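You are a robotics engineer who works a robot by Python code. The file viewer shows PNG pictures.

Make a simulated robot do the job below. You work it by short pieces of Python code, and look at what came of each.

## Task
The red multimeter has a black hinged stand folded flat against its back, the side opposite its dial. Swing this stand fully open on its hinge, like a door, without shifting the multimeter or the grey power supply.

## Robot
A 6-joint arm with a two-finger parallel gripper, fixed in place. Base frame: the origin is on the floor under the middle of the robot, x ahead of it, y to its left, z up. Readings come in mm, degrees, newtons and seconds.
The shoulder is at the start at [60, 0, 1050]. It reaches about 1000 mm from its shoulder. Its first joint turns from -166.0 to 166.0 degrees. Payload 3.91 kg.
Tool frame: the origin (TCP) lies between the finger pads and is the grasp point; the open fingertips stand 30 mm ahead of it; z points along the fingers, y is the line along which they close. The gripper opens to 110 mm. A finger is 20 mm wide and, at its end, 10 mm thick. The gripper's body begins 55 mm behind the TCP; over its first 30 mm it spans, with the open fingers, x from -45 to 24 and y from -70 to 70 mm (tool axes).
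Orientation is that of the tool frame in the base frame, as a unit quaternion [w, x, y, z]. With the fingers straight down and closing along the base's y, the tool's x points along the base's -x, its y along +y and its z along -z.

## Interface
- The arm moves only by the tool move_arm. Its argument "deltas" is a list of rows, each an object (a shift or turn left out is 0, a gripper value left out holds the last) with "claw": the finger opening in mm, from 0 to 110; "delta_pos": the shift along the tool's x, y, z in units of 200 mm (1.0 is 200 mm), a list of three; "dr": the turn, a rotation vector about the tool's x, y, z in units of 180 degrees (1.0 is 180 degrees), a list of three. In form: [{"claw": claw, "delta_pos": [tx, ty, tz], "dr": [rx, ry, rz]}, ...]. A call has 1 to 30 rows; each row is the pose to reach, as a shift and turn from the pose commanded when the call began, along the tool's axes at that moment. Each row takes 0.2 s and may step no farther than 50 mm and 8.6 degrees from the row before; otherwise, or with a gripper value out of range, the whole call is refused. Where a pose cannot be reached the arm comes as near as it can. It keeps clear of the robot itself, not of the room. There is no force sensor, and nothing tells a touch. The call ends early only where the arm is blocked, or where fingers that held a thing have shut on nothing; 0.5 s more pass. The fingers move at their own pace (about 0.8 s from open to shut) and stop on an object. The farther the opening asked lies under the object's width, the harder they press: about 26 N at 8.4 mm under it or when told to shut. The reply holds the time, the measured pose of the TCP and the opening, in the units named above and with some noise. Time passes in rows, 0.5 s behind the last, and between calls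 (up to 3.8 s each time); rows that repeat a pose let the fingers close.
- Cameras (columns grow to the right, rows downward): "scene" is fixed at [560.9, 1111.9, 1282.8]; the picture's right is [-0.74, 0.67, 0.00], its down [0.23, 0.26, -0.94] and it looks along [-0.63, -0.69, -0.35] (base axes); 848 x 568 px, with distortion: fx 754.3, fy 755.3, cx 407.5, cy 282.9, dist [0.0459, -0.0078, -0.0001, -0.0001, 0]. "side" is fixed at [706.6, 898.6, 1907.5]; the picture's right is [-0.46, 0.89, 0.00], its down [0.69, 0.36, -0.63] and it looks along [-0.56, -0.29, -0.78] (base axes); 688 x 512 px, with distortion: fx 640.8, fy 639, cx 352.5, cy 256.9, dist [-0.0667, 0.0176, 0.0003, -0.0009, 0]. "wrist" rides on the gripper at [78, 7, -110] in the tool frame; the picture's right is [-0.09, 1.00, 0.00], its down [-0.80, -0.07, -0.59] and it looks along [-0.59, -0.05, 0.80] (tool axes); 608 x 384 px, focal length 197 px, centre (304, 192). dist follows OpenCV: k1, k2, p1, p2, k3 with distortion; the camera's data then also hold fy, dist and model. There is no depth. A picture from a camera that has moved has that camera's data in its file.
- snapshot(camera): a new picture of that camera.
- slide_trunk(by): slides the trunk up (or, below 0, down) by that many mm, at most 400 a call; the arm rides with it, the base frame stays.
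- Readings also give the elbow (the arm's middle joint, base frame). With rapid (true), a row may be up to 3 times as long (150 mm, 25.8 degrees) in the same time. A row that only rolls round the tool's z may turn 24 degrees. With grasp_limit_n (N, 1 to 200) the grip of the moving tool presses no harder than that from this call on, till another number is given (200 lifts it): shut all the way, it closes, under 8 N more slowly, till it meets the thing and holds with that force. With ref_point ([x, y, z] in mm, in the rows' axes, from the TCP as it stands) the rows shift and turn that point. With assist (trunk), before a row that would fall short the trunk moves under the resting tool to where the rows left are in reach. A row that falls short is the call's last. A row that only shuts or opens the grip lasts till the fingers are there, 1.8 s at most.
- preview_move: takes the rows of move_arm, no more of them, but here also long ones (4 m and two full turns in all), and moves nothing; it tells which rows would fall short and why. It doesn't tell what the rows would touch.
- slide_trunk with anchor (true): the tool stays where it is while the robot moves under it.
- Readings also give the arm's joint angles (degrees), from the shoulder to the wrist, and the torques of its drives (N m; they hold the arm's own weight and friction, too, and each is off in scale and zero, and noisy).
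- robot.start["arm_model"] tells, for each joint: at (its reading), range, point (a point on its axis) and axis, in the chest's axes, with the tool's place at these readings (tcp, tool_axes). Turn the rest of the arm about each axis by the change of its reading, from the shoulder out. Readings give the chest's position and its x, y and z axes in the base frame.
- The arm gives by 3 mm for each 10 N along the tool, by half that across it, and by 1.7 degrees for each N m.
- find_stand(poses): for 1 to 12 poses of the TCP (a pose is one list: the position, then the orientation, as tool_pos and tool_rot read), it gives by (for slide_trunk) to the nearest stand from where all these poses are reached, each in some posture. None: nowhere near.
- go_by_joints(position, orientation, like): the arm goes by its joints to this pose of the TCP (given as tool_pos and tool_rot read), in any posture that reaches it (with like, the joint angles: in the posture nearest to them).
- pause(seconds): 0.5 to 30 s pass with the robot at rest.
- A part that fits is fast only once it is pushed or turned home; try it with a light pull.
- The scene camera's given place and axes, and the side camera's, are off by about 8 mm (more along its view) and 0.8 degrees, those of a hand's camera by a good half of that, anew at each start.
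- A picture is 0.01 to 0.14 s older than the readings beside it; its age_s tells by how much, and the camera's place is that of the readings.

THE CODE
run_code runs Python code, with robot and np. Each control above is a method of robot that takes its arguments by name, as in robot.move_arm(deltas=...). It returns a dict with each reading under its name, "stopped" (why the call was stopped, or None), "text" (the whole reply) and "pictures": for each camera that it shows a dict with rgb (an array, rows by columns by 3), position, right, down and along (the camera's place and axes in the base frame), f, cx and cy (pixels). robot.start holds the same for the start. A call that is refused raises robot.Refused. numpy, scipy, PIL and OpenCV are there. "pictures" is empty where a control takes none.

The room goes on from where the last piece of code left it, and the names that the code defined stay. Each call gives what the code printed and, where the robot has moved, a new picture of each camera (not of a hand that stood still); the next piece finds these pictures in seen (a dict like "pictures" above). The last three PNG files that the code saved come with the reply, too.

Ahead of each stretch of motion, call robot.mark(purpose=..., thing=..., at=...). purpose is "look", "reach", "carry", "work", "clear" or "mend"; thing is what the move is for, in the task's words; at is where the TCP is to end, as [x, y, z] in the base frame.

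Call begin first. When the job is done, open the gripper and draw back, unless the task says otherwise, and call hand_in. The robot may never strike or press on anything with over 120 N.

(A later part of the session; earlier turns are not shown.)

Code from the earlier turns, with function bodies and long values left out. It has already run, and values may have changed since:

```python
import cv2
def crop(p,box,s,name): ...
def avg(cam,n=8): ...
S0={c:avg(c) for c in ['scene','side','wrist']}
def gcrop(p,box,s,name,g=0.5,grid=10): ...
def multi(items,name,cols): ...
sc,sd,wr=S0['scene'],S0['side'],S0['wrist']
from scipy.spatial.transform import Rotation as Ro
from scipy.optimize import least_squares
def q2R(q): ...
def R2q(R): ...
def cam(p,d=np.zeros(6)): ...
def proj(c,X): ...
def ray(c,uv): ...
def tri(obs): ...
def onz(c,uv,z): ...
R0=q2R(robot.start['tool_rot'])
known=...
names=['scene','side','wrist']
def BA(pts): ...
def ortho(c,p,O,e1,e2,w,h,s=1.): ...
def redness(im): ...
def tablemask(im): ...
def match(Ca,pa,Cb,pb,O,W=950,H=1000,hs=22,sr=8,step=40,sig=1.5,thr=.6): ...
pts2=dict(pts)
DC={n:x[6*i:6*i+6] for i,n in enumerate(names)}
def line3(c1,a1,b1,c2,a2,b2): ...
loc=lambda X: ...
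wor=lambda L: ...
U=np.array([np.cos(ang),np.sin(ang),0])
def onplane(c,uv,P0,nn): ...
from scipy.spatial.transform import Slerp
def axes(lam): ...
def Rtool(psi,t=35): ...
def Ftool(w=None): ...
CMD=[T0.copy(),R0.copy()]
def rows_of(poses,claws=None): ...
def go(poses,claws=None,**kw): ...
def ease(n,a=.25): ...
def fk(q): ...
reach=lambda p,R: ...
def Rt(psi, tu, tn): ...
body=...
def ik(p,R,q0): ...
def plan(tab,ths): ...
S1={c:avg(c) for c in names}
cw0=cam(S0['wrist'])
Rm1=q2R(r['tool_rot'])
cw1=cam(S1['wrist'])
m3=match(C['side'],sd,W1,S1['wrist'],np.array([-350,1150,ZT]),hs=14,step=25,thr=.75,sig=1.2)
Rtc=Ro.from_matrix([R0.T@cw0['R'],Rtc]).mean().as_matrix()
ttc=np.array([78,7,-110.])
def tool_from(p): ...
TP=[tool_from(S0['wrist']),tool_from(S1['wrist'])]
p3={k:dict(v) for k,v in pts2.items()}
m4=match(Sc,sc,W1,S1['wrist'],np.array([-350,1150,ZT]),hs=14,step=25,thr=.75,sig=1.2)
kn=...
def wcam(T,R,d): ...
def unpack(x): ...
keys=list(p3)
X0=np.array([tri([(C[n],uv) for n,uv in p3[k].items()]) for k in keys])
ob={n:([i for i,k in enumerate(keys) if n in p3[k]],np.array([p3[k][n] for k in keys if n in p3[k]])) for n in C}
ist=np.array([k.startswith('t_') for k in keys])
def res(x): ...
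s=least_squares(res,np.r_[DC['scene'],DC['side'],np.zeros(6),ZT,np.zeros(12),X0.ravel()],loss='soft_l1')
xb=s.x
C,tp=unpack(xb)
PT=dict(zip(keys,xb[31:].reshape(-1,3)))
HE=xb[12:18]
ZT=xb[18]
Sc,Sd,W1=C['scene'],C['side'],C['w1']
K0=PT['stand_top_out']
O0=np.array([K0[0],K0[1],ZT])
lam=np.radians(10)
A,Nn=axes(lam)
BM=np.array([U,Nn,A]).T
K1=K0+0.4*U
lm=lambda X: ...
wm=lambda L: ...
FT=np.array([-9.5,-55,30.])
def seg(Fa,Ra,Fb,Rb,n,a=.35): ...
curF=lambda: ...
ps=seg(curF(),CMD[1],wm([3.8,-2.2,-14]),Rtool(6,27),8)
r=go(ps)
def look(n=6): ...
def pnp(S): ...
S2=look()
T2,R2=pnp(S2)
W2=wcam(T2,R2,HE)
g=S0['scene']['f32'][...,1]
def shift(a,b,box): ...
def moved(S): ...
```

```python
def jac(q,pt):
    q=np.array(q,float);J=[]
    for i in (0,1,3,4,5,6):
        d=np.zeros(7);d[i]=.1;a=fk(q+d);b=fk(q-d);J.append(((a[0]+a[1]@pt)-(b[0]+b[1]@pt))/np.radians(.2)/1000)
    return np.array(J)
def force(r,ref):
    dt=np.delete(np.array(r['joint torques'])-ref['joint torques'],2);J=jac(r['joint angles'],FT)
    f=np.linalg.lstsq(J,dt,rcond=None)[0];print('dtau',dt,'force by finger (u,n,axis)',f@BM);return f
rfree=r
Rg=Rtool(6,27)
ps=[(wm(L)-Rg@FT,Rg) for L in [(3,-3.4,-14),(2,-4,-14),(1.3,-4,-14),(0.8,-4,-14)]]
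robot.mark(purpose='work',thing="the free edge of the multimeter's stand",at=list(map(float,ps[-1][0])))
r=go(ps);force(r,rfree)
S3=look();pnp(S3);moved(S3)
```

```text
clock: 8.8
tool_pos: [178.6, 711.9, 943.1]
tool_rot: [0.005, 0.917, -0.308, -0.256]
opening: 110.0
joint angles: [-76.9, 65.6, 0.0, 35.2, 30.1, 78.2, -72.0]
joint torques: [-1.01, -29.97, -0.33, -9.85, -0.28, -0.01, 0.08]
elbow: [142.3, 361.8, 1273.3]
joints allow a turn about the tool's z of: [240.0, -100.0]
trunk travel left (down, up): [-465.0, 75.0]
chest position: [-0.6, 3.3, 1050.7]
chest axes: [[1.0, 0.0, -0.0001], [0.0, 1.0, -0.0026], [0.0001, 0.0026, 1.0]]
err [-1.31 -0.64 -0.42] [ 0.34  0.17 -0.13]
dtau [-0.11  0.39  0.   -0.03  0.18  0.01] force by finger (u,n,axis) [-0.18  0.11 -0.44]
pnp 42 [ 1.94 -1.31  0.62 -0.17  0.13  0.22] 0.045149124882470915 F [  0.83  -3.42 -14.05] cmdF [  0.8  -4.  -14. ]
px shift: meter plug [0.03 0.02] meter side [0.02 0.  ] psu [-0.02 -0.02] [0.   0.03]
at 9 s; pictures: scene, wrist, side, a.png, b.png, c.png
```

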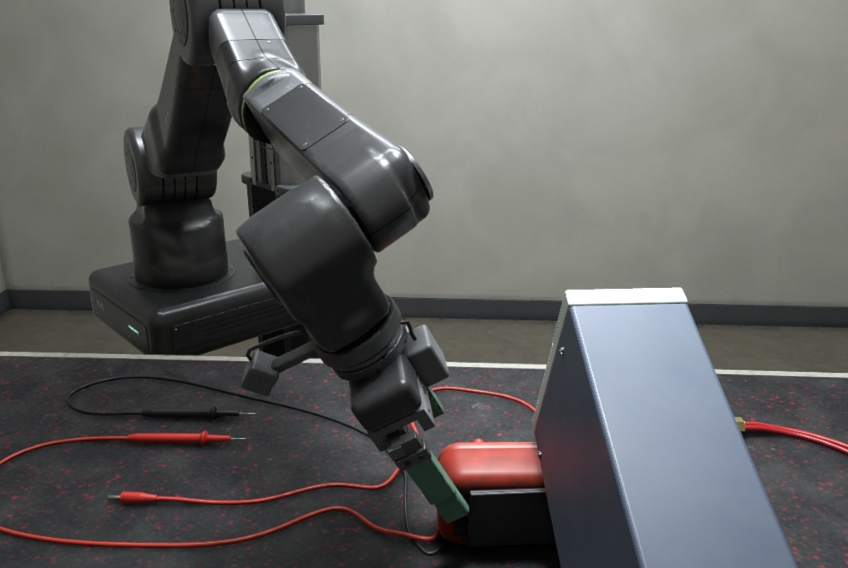

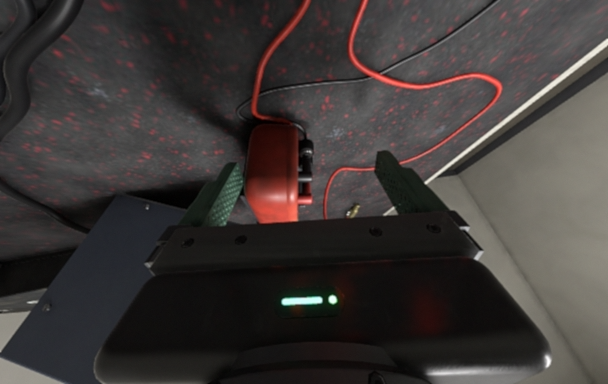

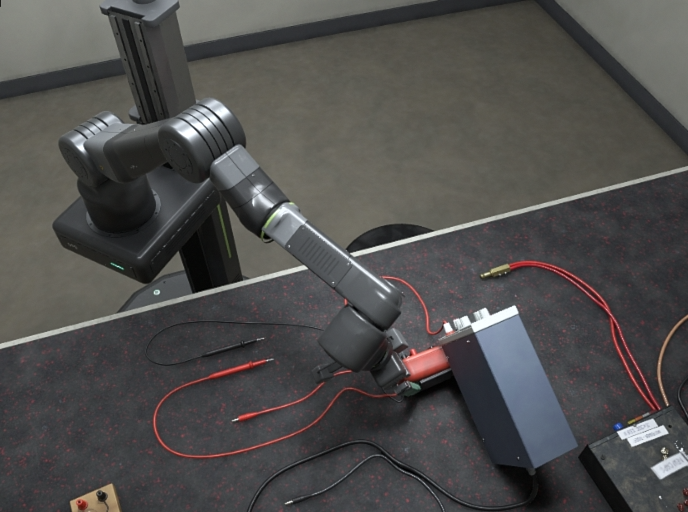

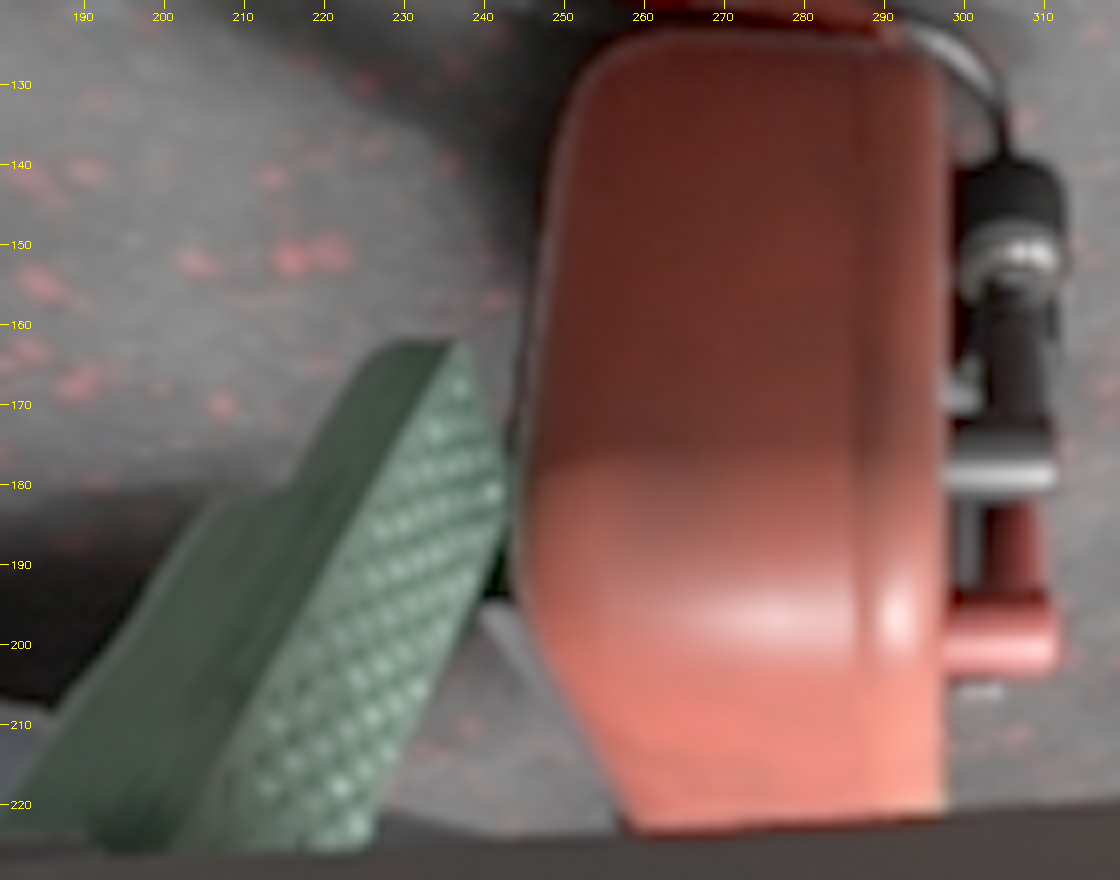

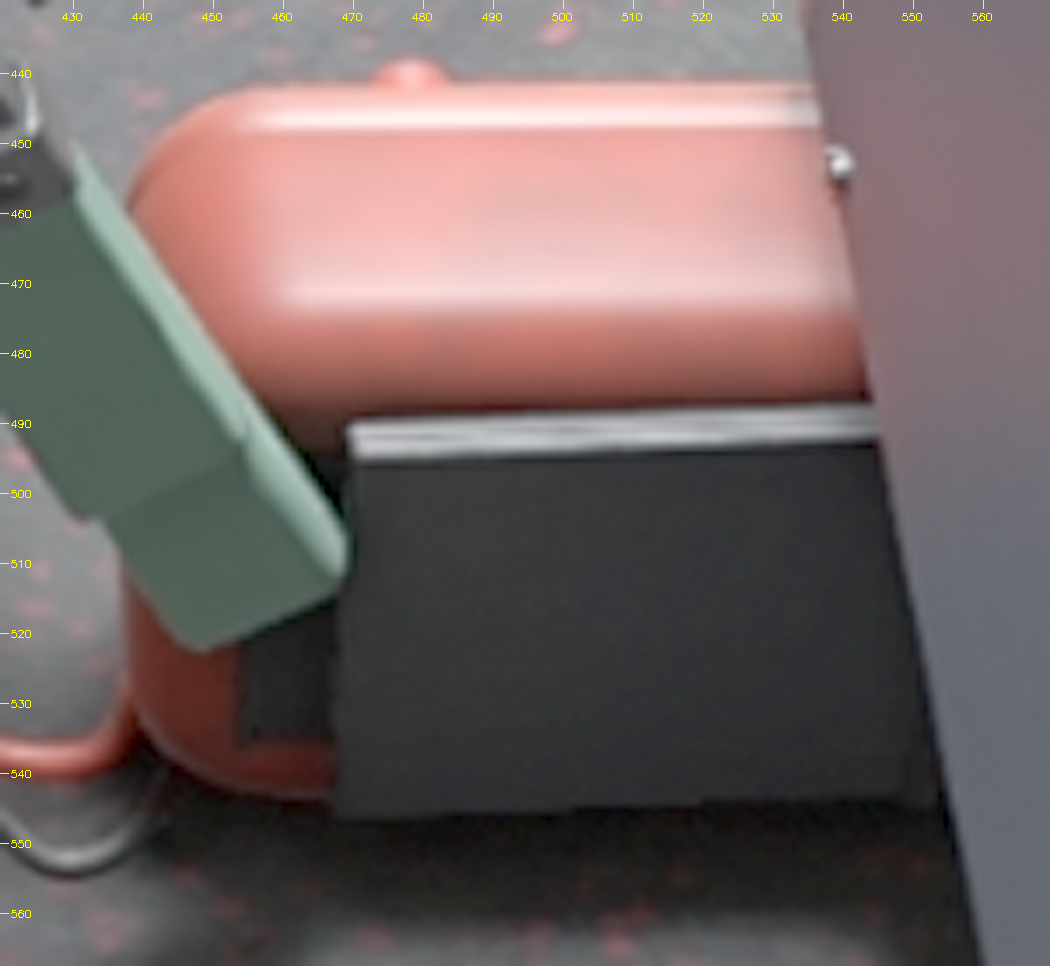

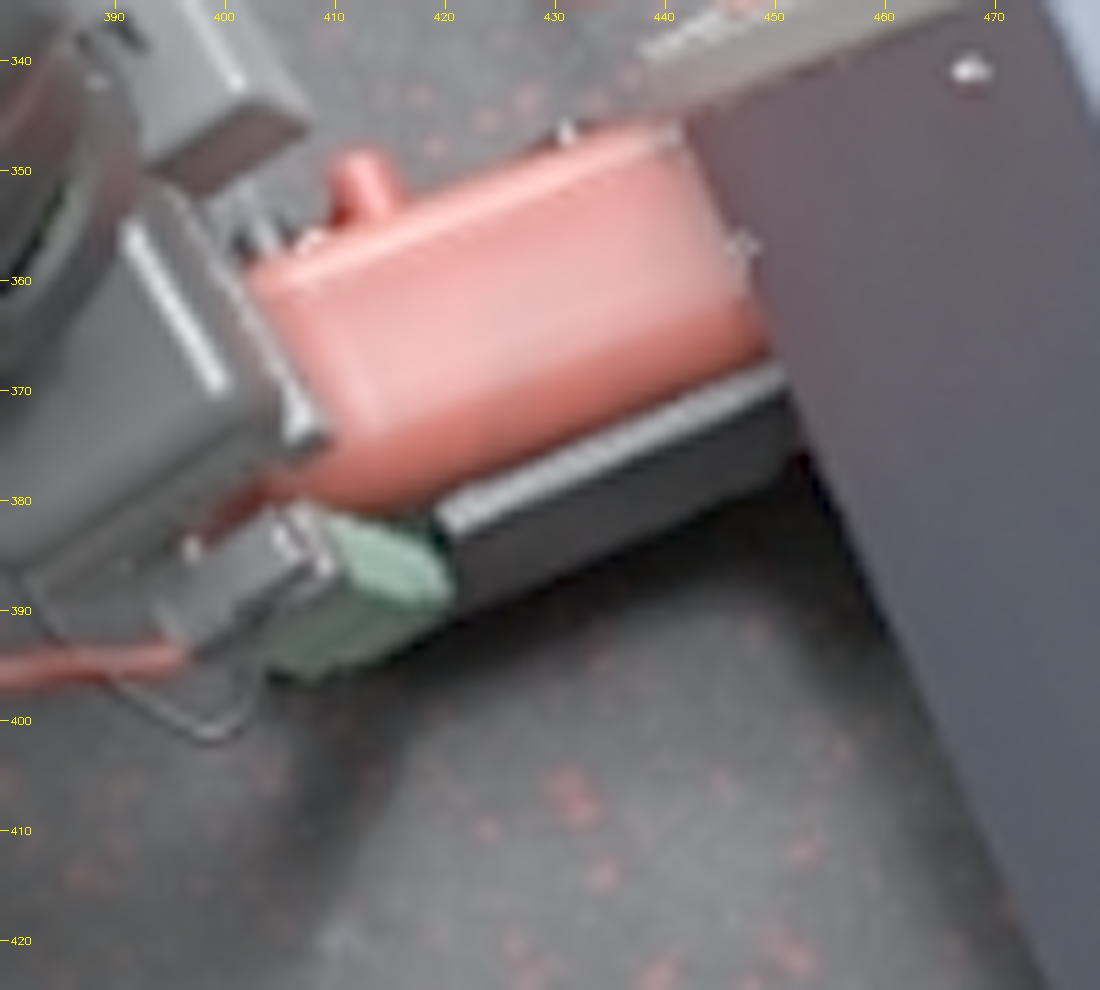

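```python
ps=[(wm(L)-Rg@FT,Rg) for L in [(0.3,-4.2,-14),(-0.2,-4.3,-14)]]
robot.mark(purpose='work',thing="the free edge of the multimeter's stand",at=list(map(float,ps[-1][0])))
r=go(ps);force(r,rfree)
S4=look();pnp(S4);moved(S4)
print(shift(S2['scene'],S3['scene'],(400,440,420,465)),shift(S3['scene'],S4['scene'],(400,440,420,465)))
```

```text
clock: 9.4
tool_pos: [177.0, 711.7, 943.2]
tool_rot: [0.005, 0.917, -0.308, -0.256]
opening: 110.0
joint angles: [-77.0, 65.6, 0.0, 35.3, 30.1, 78.1, -71.9]
joint torques: [-1.05, -30.41, -0.37, -9.98, -0.21, -0.01, 0.06]
elbow: [144.4, 359.0, 1273.3]
joints allow a turn about the tool's z of: [240.0, -100.0]
trunk travel left (down, up): [-465.0, 75.0]
chest position: [-0.6, 3.2, 1050.7]
chest axes: [[1.0, 0.0, -0.0001], [0.0, 1.0, -0.0026], [0.0001, 0.0026, 1.0]]
err [-1.4  -1.54 -0.37] [ 0.34  0.17 -0.13]
dtau [-0.15 -0.05 -0.13  0.04  0.18 -0.01] force by finger (u,n,axis) [-0.12 -0.22  0.11]
pnp 43 [ 0.39 -2.02  0.39 -0.11  0.2   0.2 ] 0.057403856861597546 F [ -0.03  -4.25 -14.09] cmdF [ -0.2  -4.3 -14. ]
px shift: meter plug [-0.01 -0.01] meter side [ 0.06 -0.01] psu [0.01 0.02] [-0. -0.]
[ 3.63 -1.13] [ 1.7  -1.03]
at 9 s; pictures: scene, wrist, side, a.png, b.png, c.png
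```

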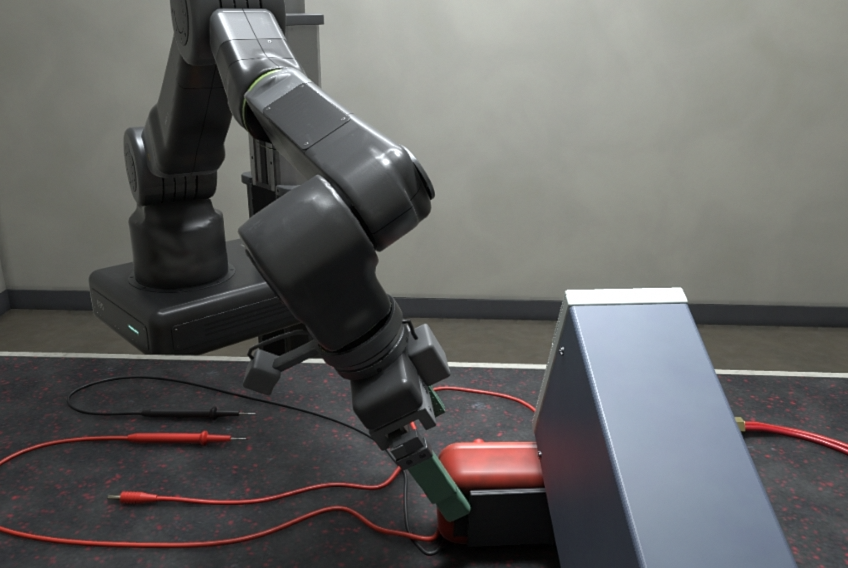

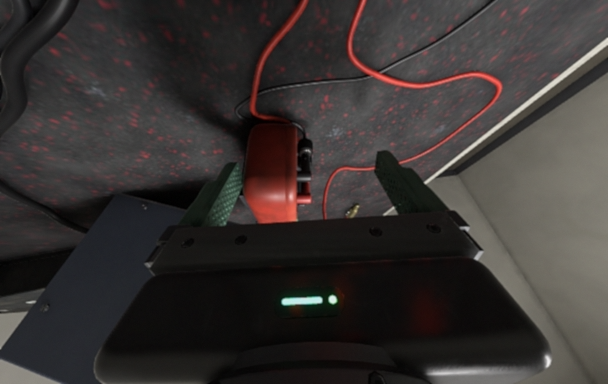

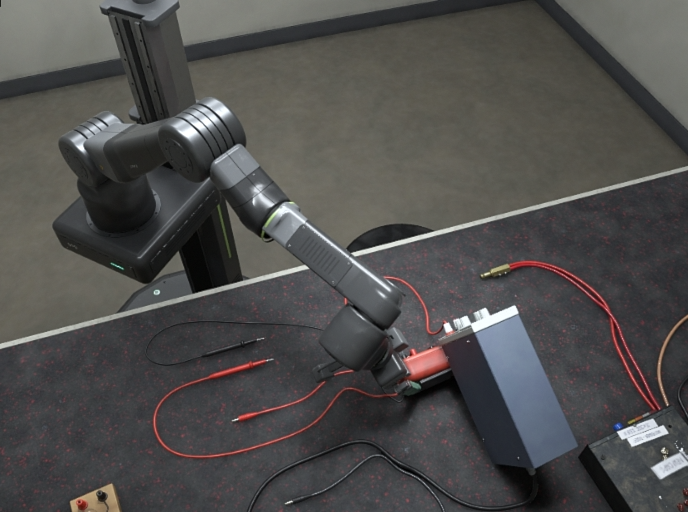

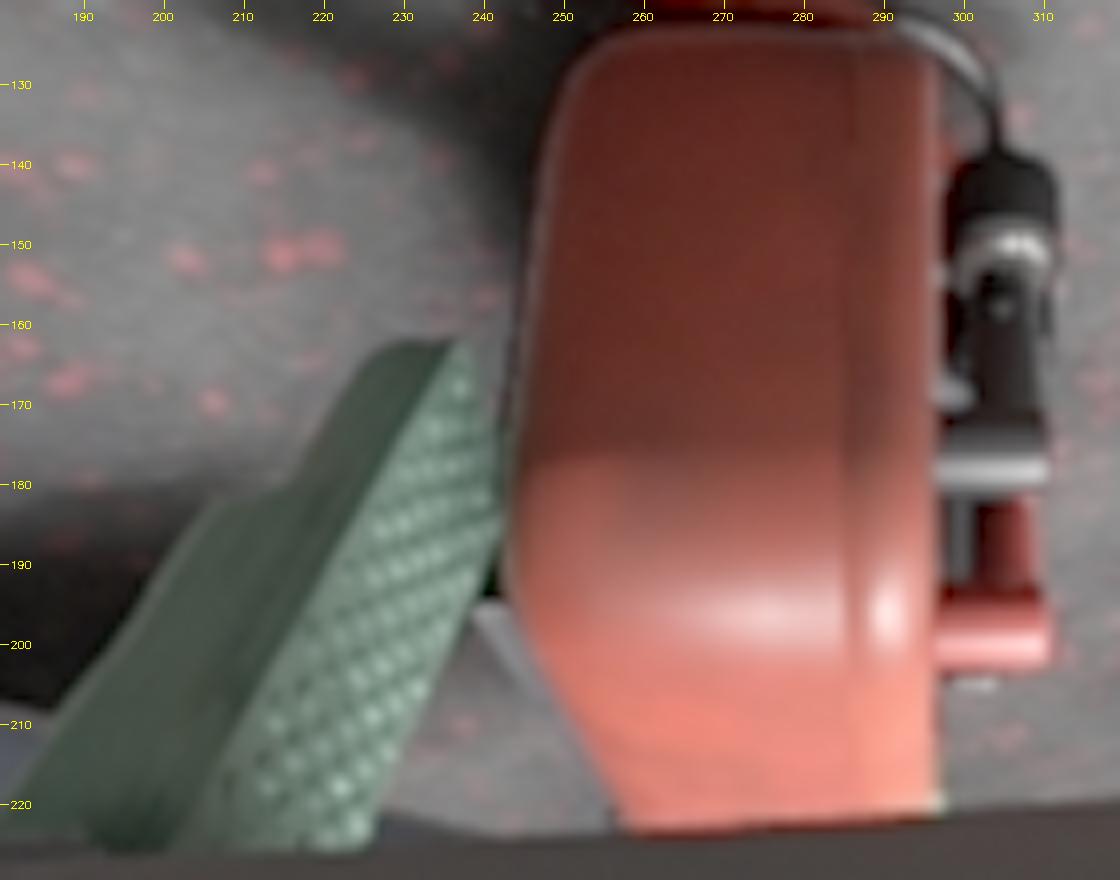

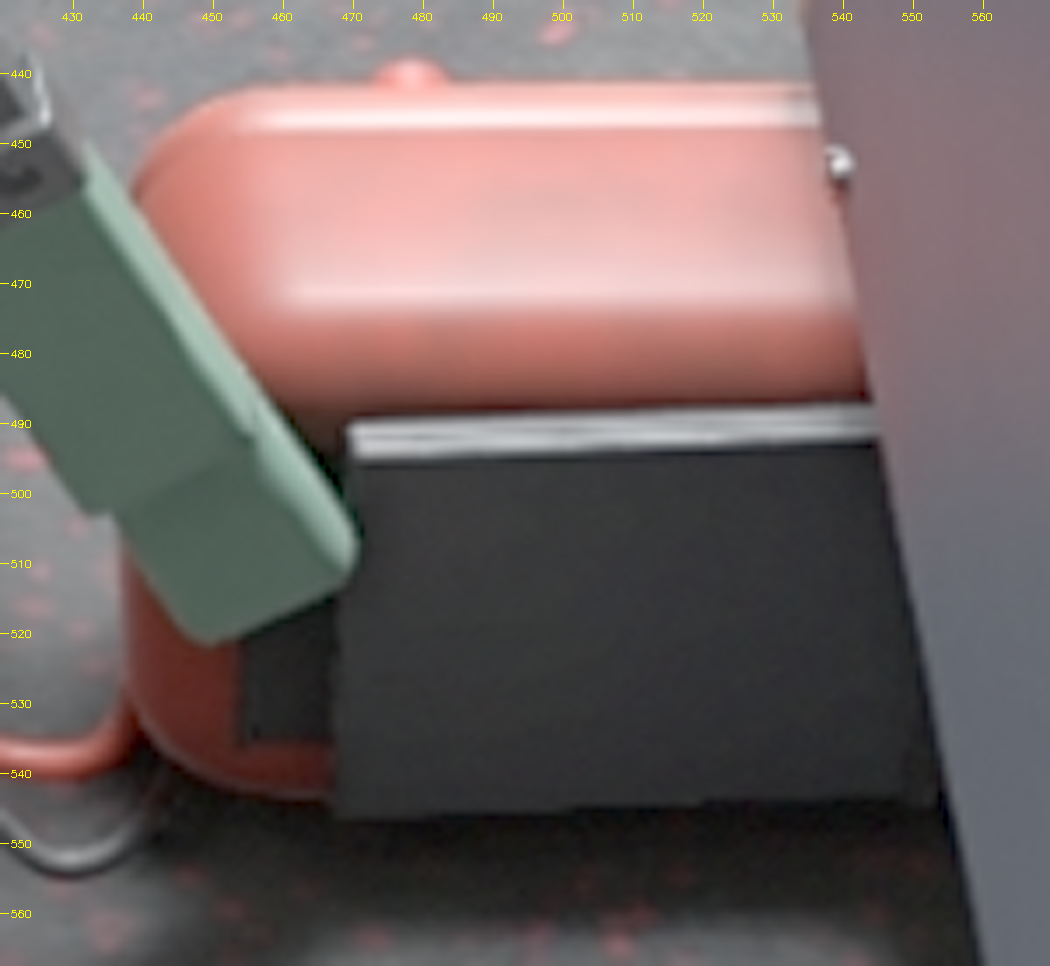

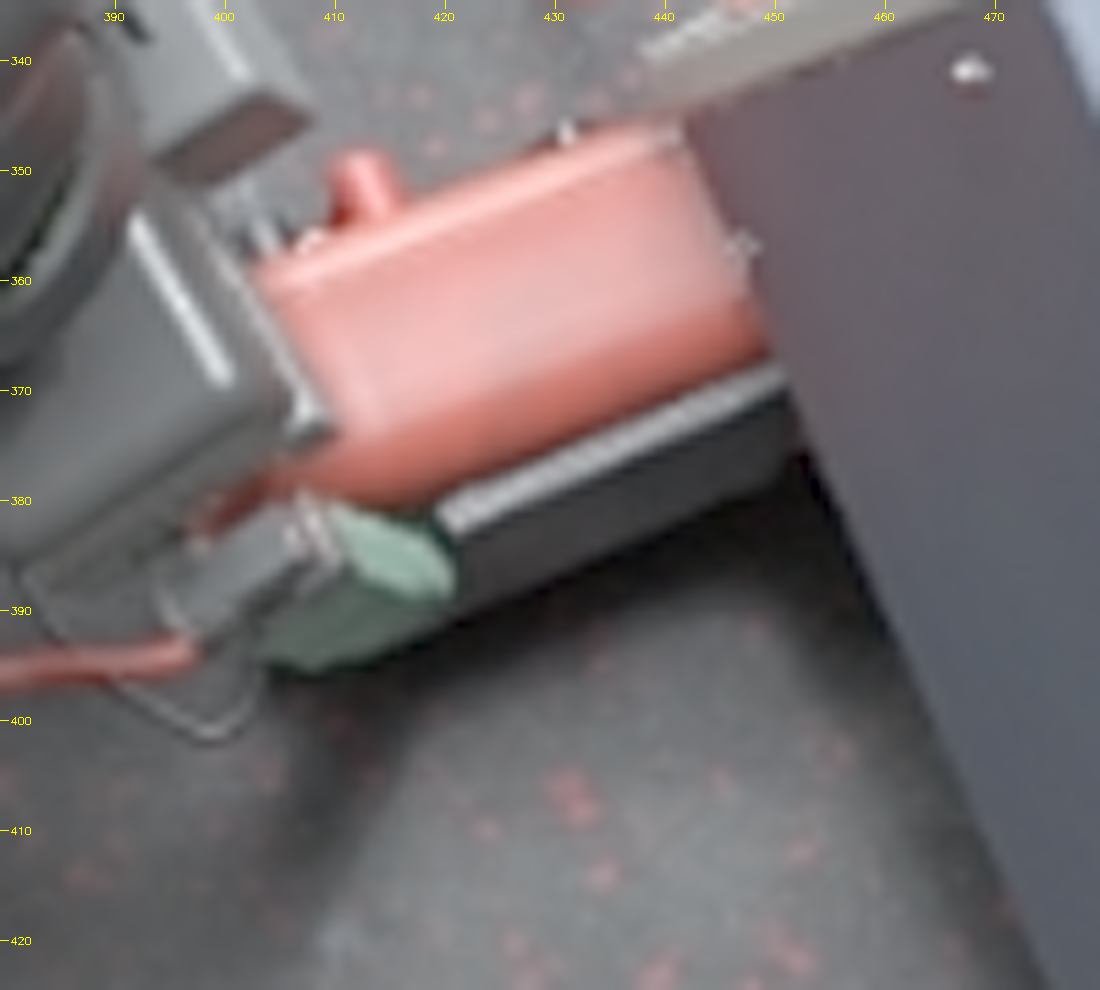

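```python
ps=[(wm(L)-Rg@FT,Rg) for L in [(-0.7,-4.3,-14),(-1.2,-4.3,-14)]]
robot.mark(purpose='work',thing="the free edge of the multimeter's stand",at=list(map(float,ps[-1][0])))
r=go(ps);force(r,rfree)
S5=look();pnp(S5);moved(S5)
print(shift(S4['scene'],S5['scene'],(400,440,420,465)))
```

```text
clock: 10.0
tool_pos: [176.9, 712.0, 943.4]
tool_rot: [0.005, 0.916, -0.309, -0.255]
opening: 110.0
joint angles: [-77.1, 65.6, 0.0, 35.2, 30.1, 78.1, -71.7]
joint torques: [-2.71, -30.6, -0.34, -10.38, 0.38, -0.2, -0.09]
elbow: [142.6, 359.4, 1272.5]
joints allow a turn about the tool's z of: [240.0, -100.0]
trunk travel left (down, up): [-465.0, 75.0]
chest position: [-0.4, 3.1, 1050.7]
chest axes: [[1.0, -0.0002, -0.0003], [0.0002, 1.0, -0.0025], [0.0003, 0.0025, 1.0]]
err [-0.67 -1.37 -0.17] [ 0.34  0.07 -0.27]
dtau [-1.81 -0.24 -0.53  0.63 -0.01 -0.16] force by finger (u,n,axis) [-2.64 -0.24  0.14]
pnp 46 [ 0.39 -2.06  0.19 -0.13  0.19  0.26] 0.052220007481224684 F [ -0.14  -4.11 -14.08] cmdF [ -1.2  -4.3 -14. ]
px shift: meter plug [-0.02 -0.02] meter side [ 0.04 -0.01] psu [-0.02 -0.02] [-0.03 -0.02]
[0.   0.23]
at 10 s; pictures: scene, wrist, side, a.png, b.png, c.png
```

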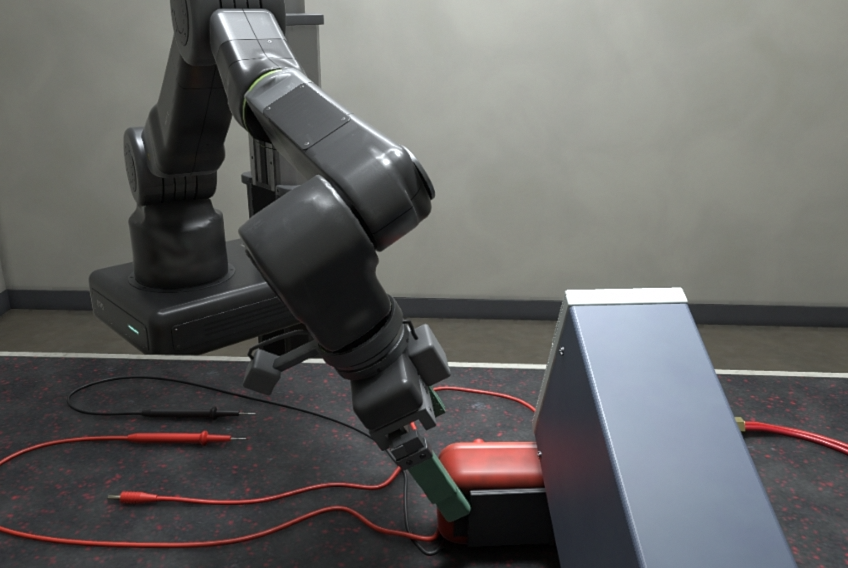

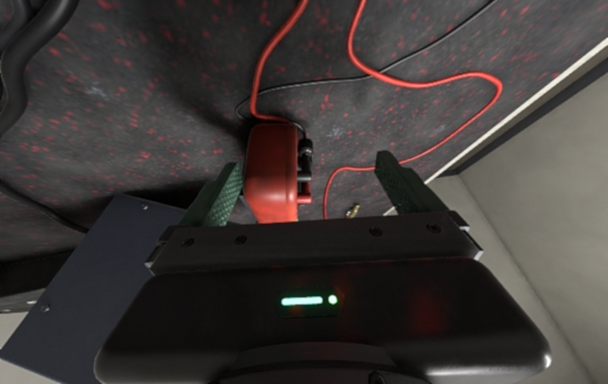

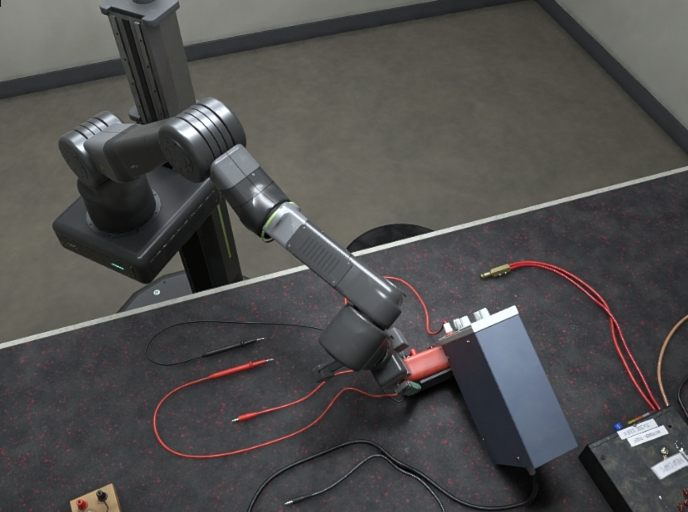

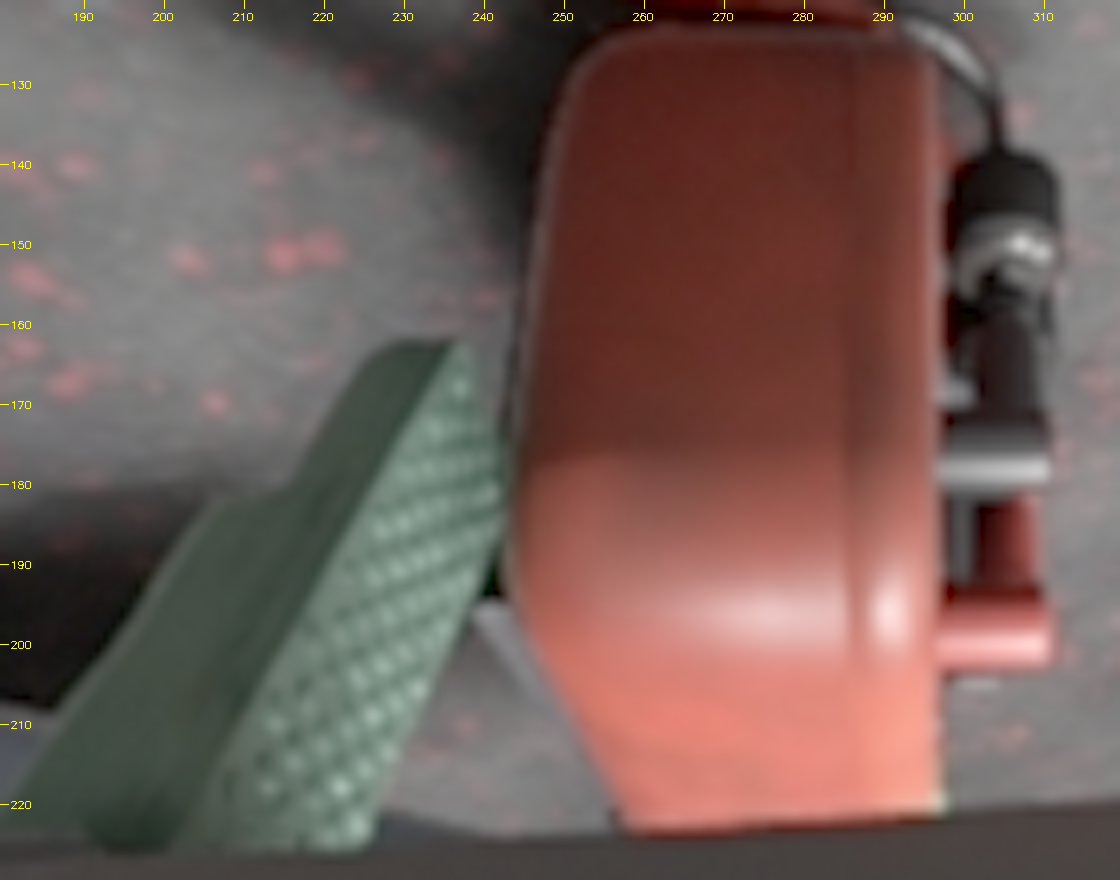

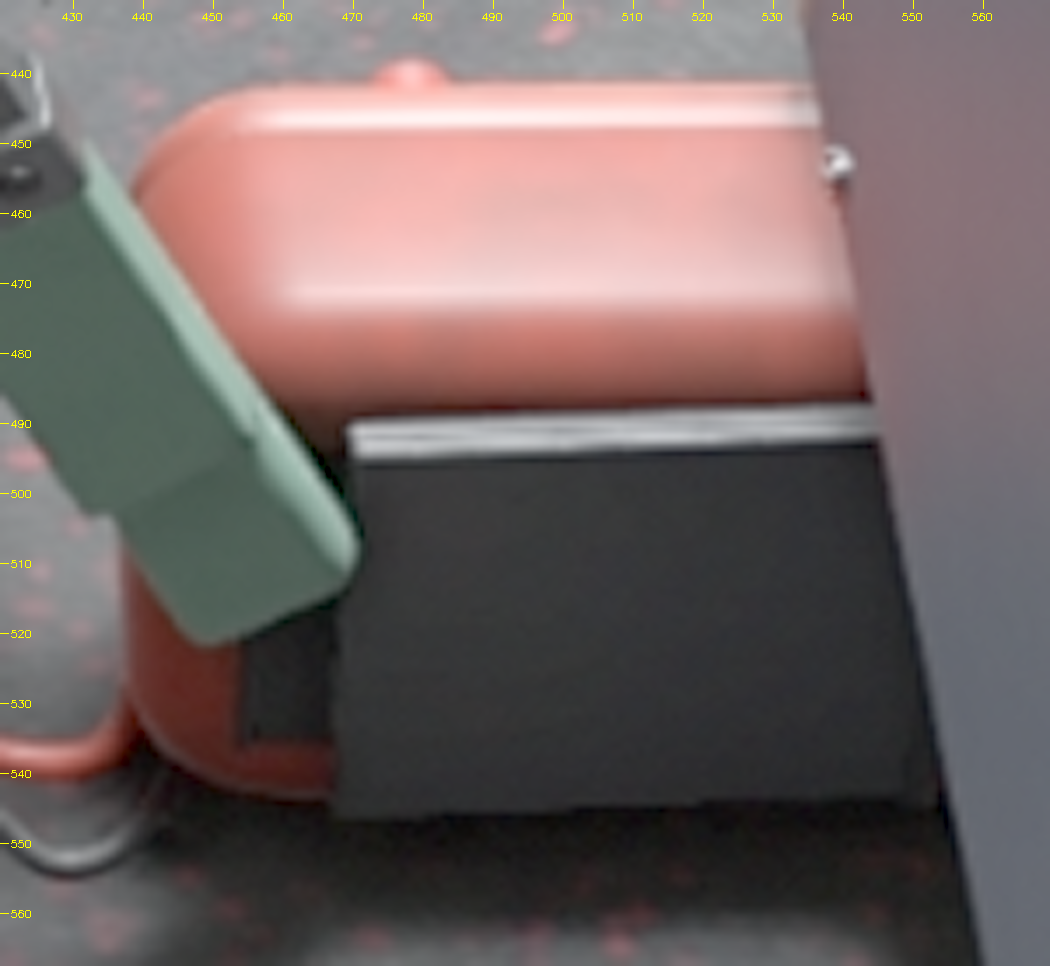

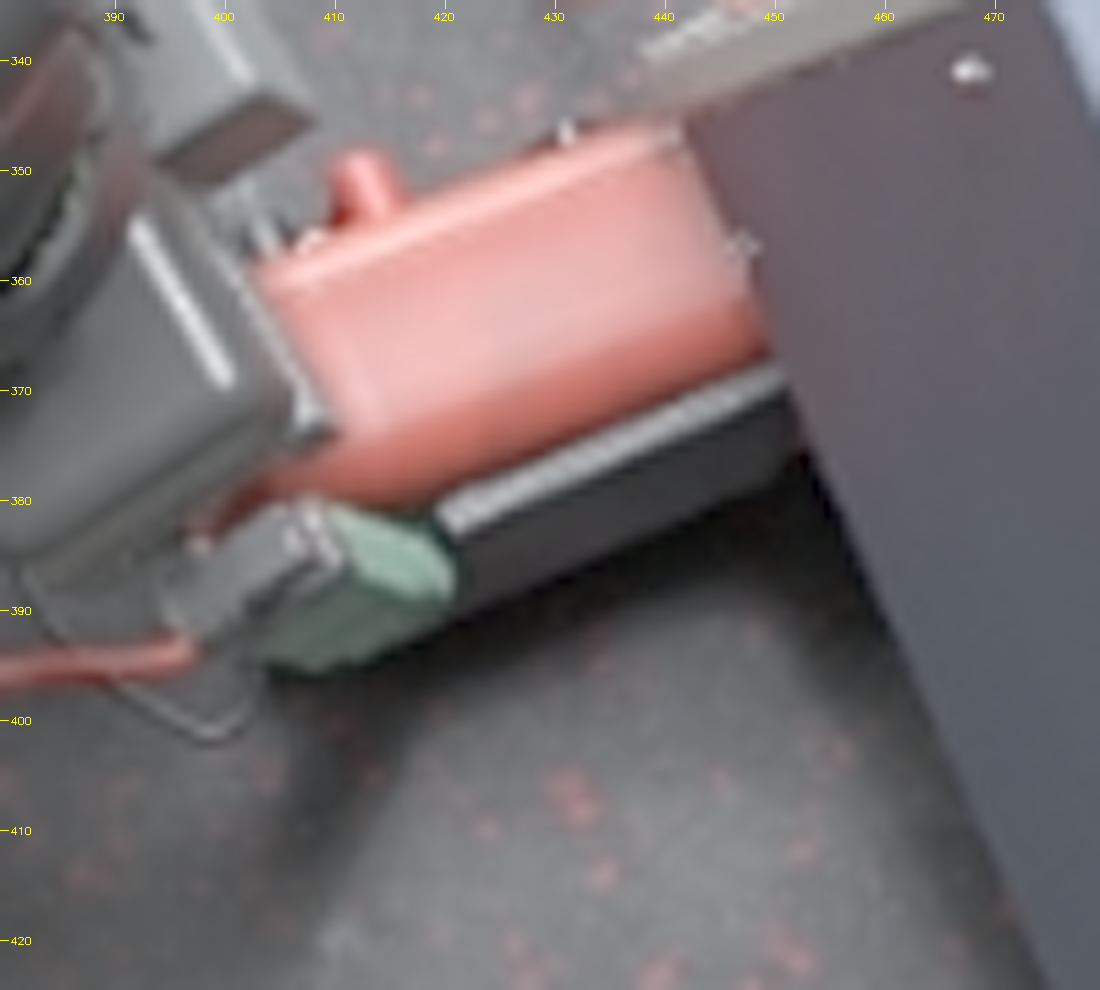

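```python
HG=np.array([-66.5,-5.3])
def arcpt(th,rad,h=-14,off=0):
    c,s=np.cos(np.radians(th)),np.sin(np.radians(th));return wm([HG[0]+rad*c-off*s,HG[1]+rad*s+off*c,h])
ps=[]
for th,rad in [(1.0,65.15),(1.8,65.1),(2.8,65.1),(3.6,65.1),(4.0,65.1)]:
    R=Rtool(6+(th-.9),27);ps.append((arcpt(th,rad)-R@FT,R))
robot.mark(purpose='work',thing="the multimeter's black hinged stand",at=list(map(float,ps[-1][0])))
r=go(ps);force(r,rfree)
S6=look();pnp(S6);moved(S6)
```

```text
clock: 11.5
tool_pos: [182.4, 716.5, 942.1]
tool_rot: [0.008, 0.923, -0.283, -0.261]
opening: 110.0
joint angles: [-76.5, 67.1, 0.0, 32.4, 30.7, 80.8, -74.5]
joint torques: [-0.7, -31.53, -0.31, -8.83, -0.06, 0.37, 0.04]
elbow: [150.6, 367.6, 1265.2]
joints allow a turn about the tool's z of: [240.0, -90.0]
trunk travel left (down, up): [-465.0, 75.0]
chest position: [-0.5, 3.5, 1050.7]
chest axes: [[1.0, 0.0003, -0.0002], [-0.0003, 1.0, -0.0028], [0.0002, 0.0028, 1.0]]
err [-1.87  0.59 -0.58] [ 0.47  0.4  -0.27]
dtau [ 0.2  -1.17  1.02  0.19  0.56 -0.03] force by finger (u,n,axis) [ 2.49 -4.06  1.44]
pnp 42 [-0.3  -1.41  1.43 -0.1   0.12  0.2 ] 0.05493009345248368 F [ -2.56   0.04 -14.3 ] cmdF [ -1.56  -0.76 -14.  ]
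px shift: meter plug [ 0.03 -0.02] meter side [ 0.12 -0.03] psu [0.   0.01] [ 0.01 -0.05]
at 11 s; pictures: scene, wrist, side, a.png, b.png, c.png
```

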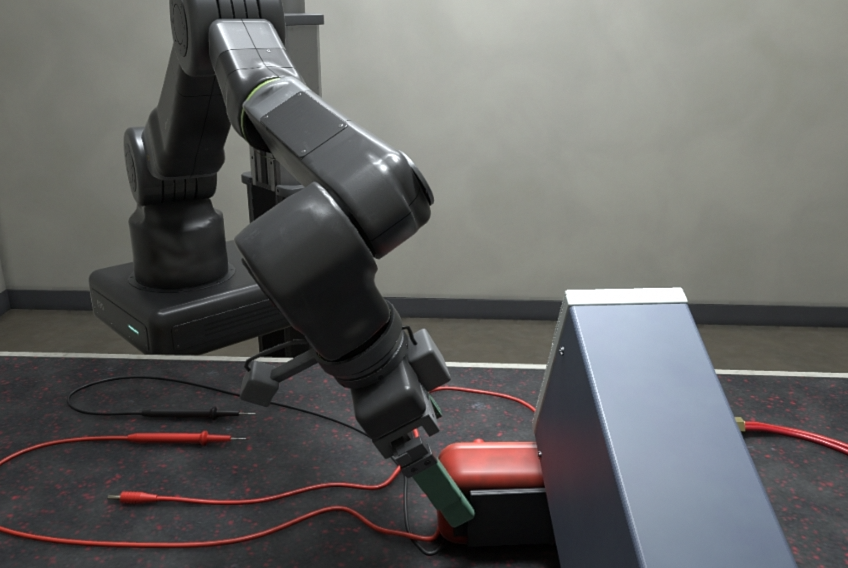

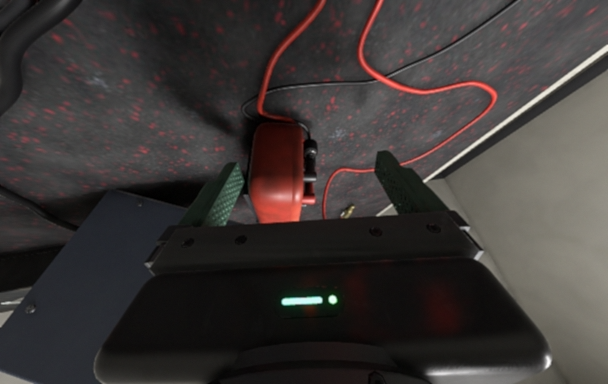

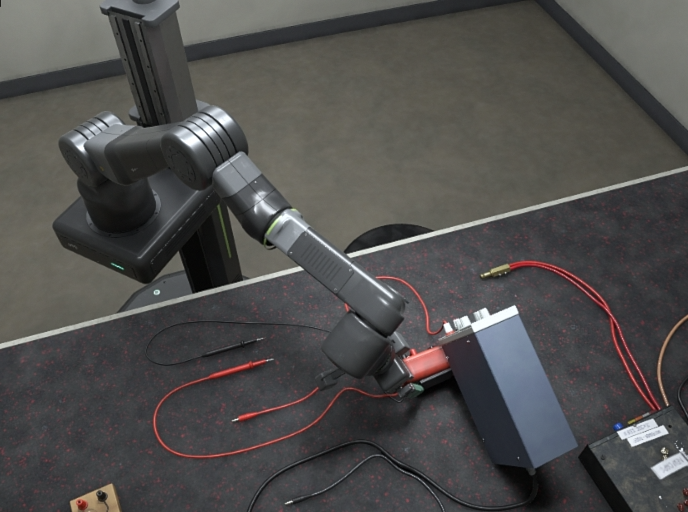

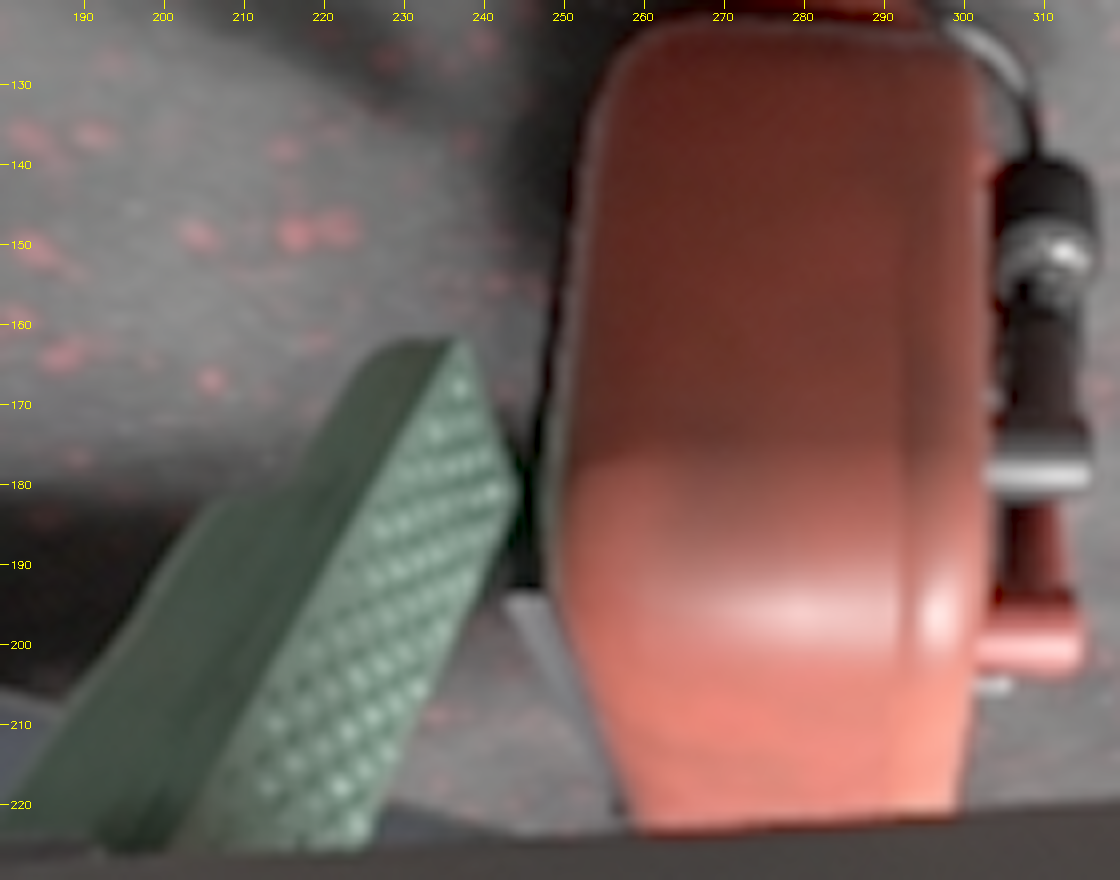

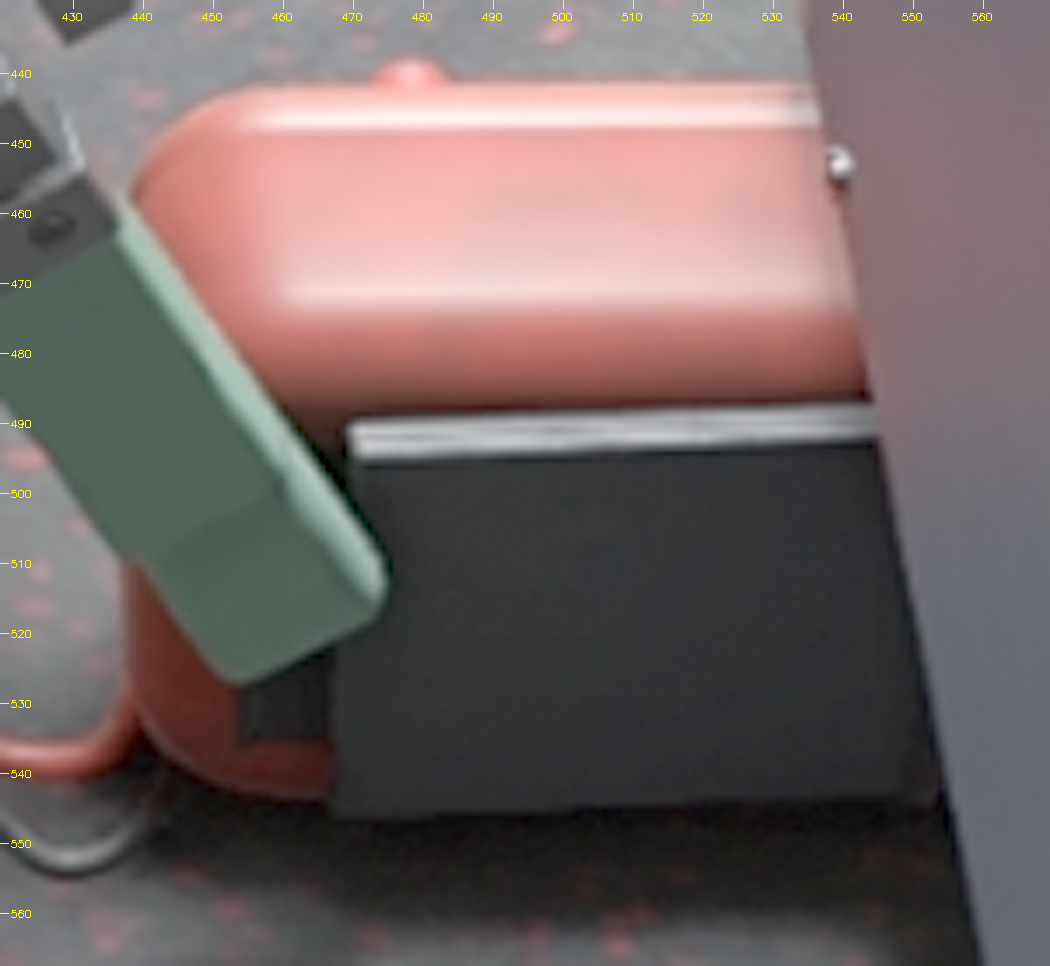

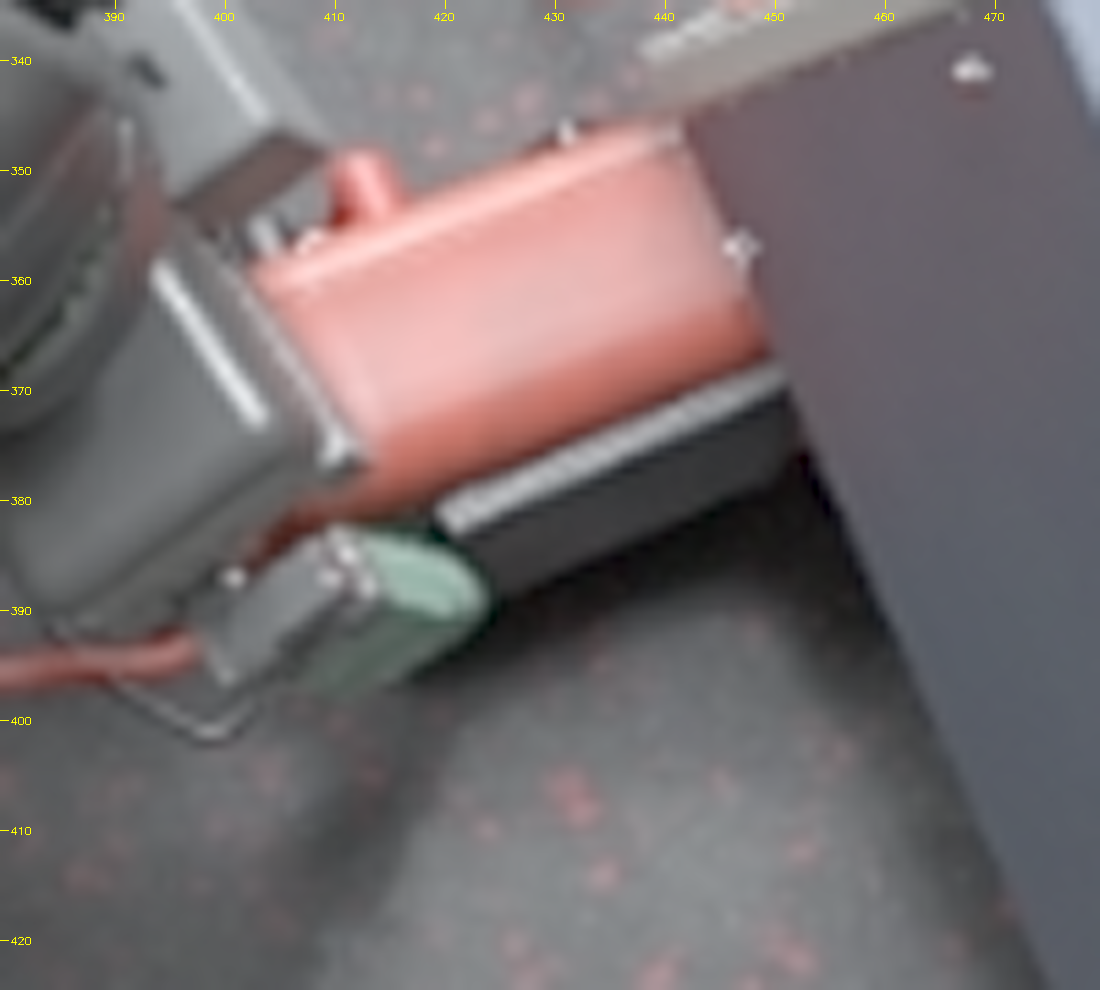

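```python
wp=[((-1.2,.7),9),((1.2,1.0),7),((3,0.3),3.5),((3.5,-1.5),0),((3.2,-3.4),-2.5),((2.2,-4.4),-3),((1,-4.7),-3),((0,-4.7),-3),((-.8,-4.7),-3),((-1.3,-4.7),-3)]
ps=[(wm([a,b,-14])-Rtool(y,27)@FT,Rtool(y,27)) for (a,b),y in wp]
print('body umin',loc(ps[-1][0]+body@ps[-1][1].T)[:,0].min(),'other',loc(ps[-1][0]+ps[-1][1]@[-10,55,30]))
robot.mark(purpose='mend',thing="the free edge of the multimeter's stand",at=list(map(float,ps[-1][0])))
r=go(ps);force(r,rfree)
S7=look();pnp(S7);moved(S7)
```

```text
body umin 1.8620480409560627 other [  -7.1  -115.18   71.9 ]
clock: 13.6
tool_pos: [168.3, 715.2, 944.4]
tool_rot: [-0.007, 0.892, -0.381, -0.245]
opening: 110.0
joint angles: [-78.3, 63.7, 0.0, 38.9, 29.1, 72.5, -63.2]
joint torques: [-2.12, -30.3, -0.29, -10.09, 0.01, -0.41, -0.04]
elbow: [133.8, 356.0, 1285.8]
joints allow a turn about the tool's z of: [230.0, -110.0]
trunk travel left (down, up): [-465.0, 75.0]
chest position: [-0.5, 3.1, 1050.7]
chest axes: [[1.0, -0.0002, -0.0002], [0.0002, 1.0, -0.0024], [0.0002, 0.0024, 1.0]]
err [-0.64 -0.53  0.12] [-0.03  0.2  -0.16]
dtau [-1.22  0.06 -0.24  0.26 -0.22 -0.11] force by finger (u,n,axis) [-1.93  0.27 -0.26]
pnp 35 [ 1.13 -1.32  0.42 -0.11  0.27  0.28] 0.04222145361910635 F [ -0.4   -4.64 -14.62] cmdF [ -1.3  -4.7 -14. ]
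px shift: meter plug [ 0.09 -0.2 ] meter side [ 0.06 -0.09] psu [-0.03  0.01] [-0.03 -0.05]
at 14 s; pictures: scene, wrist, side, a.png, b.png, c.png
```

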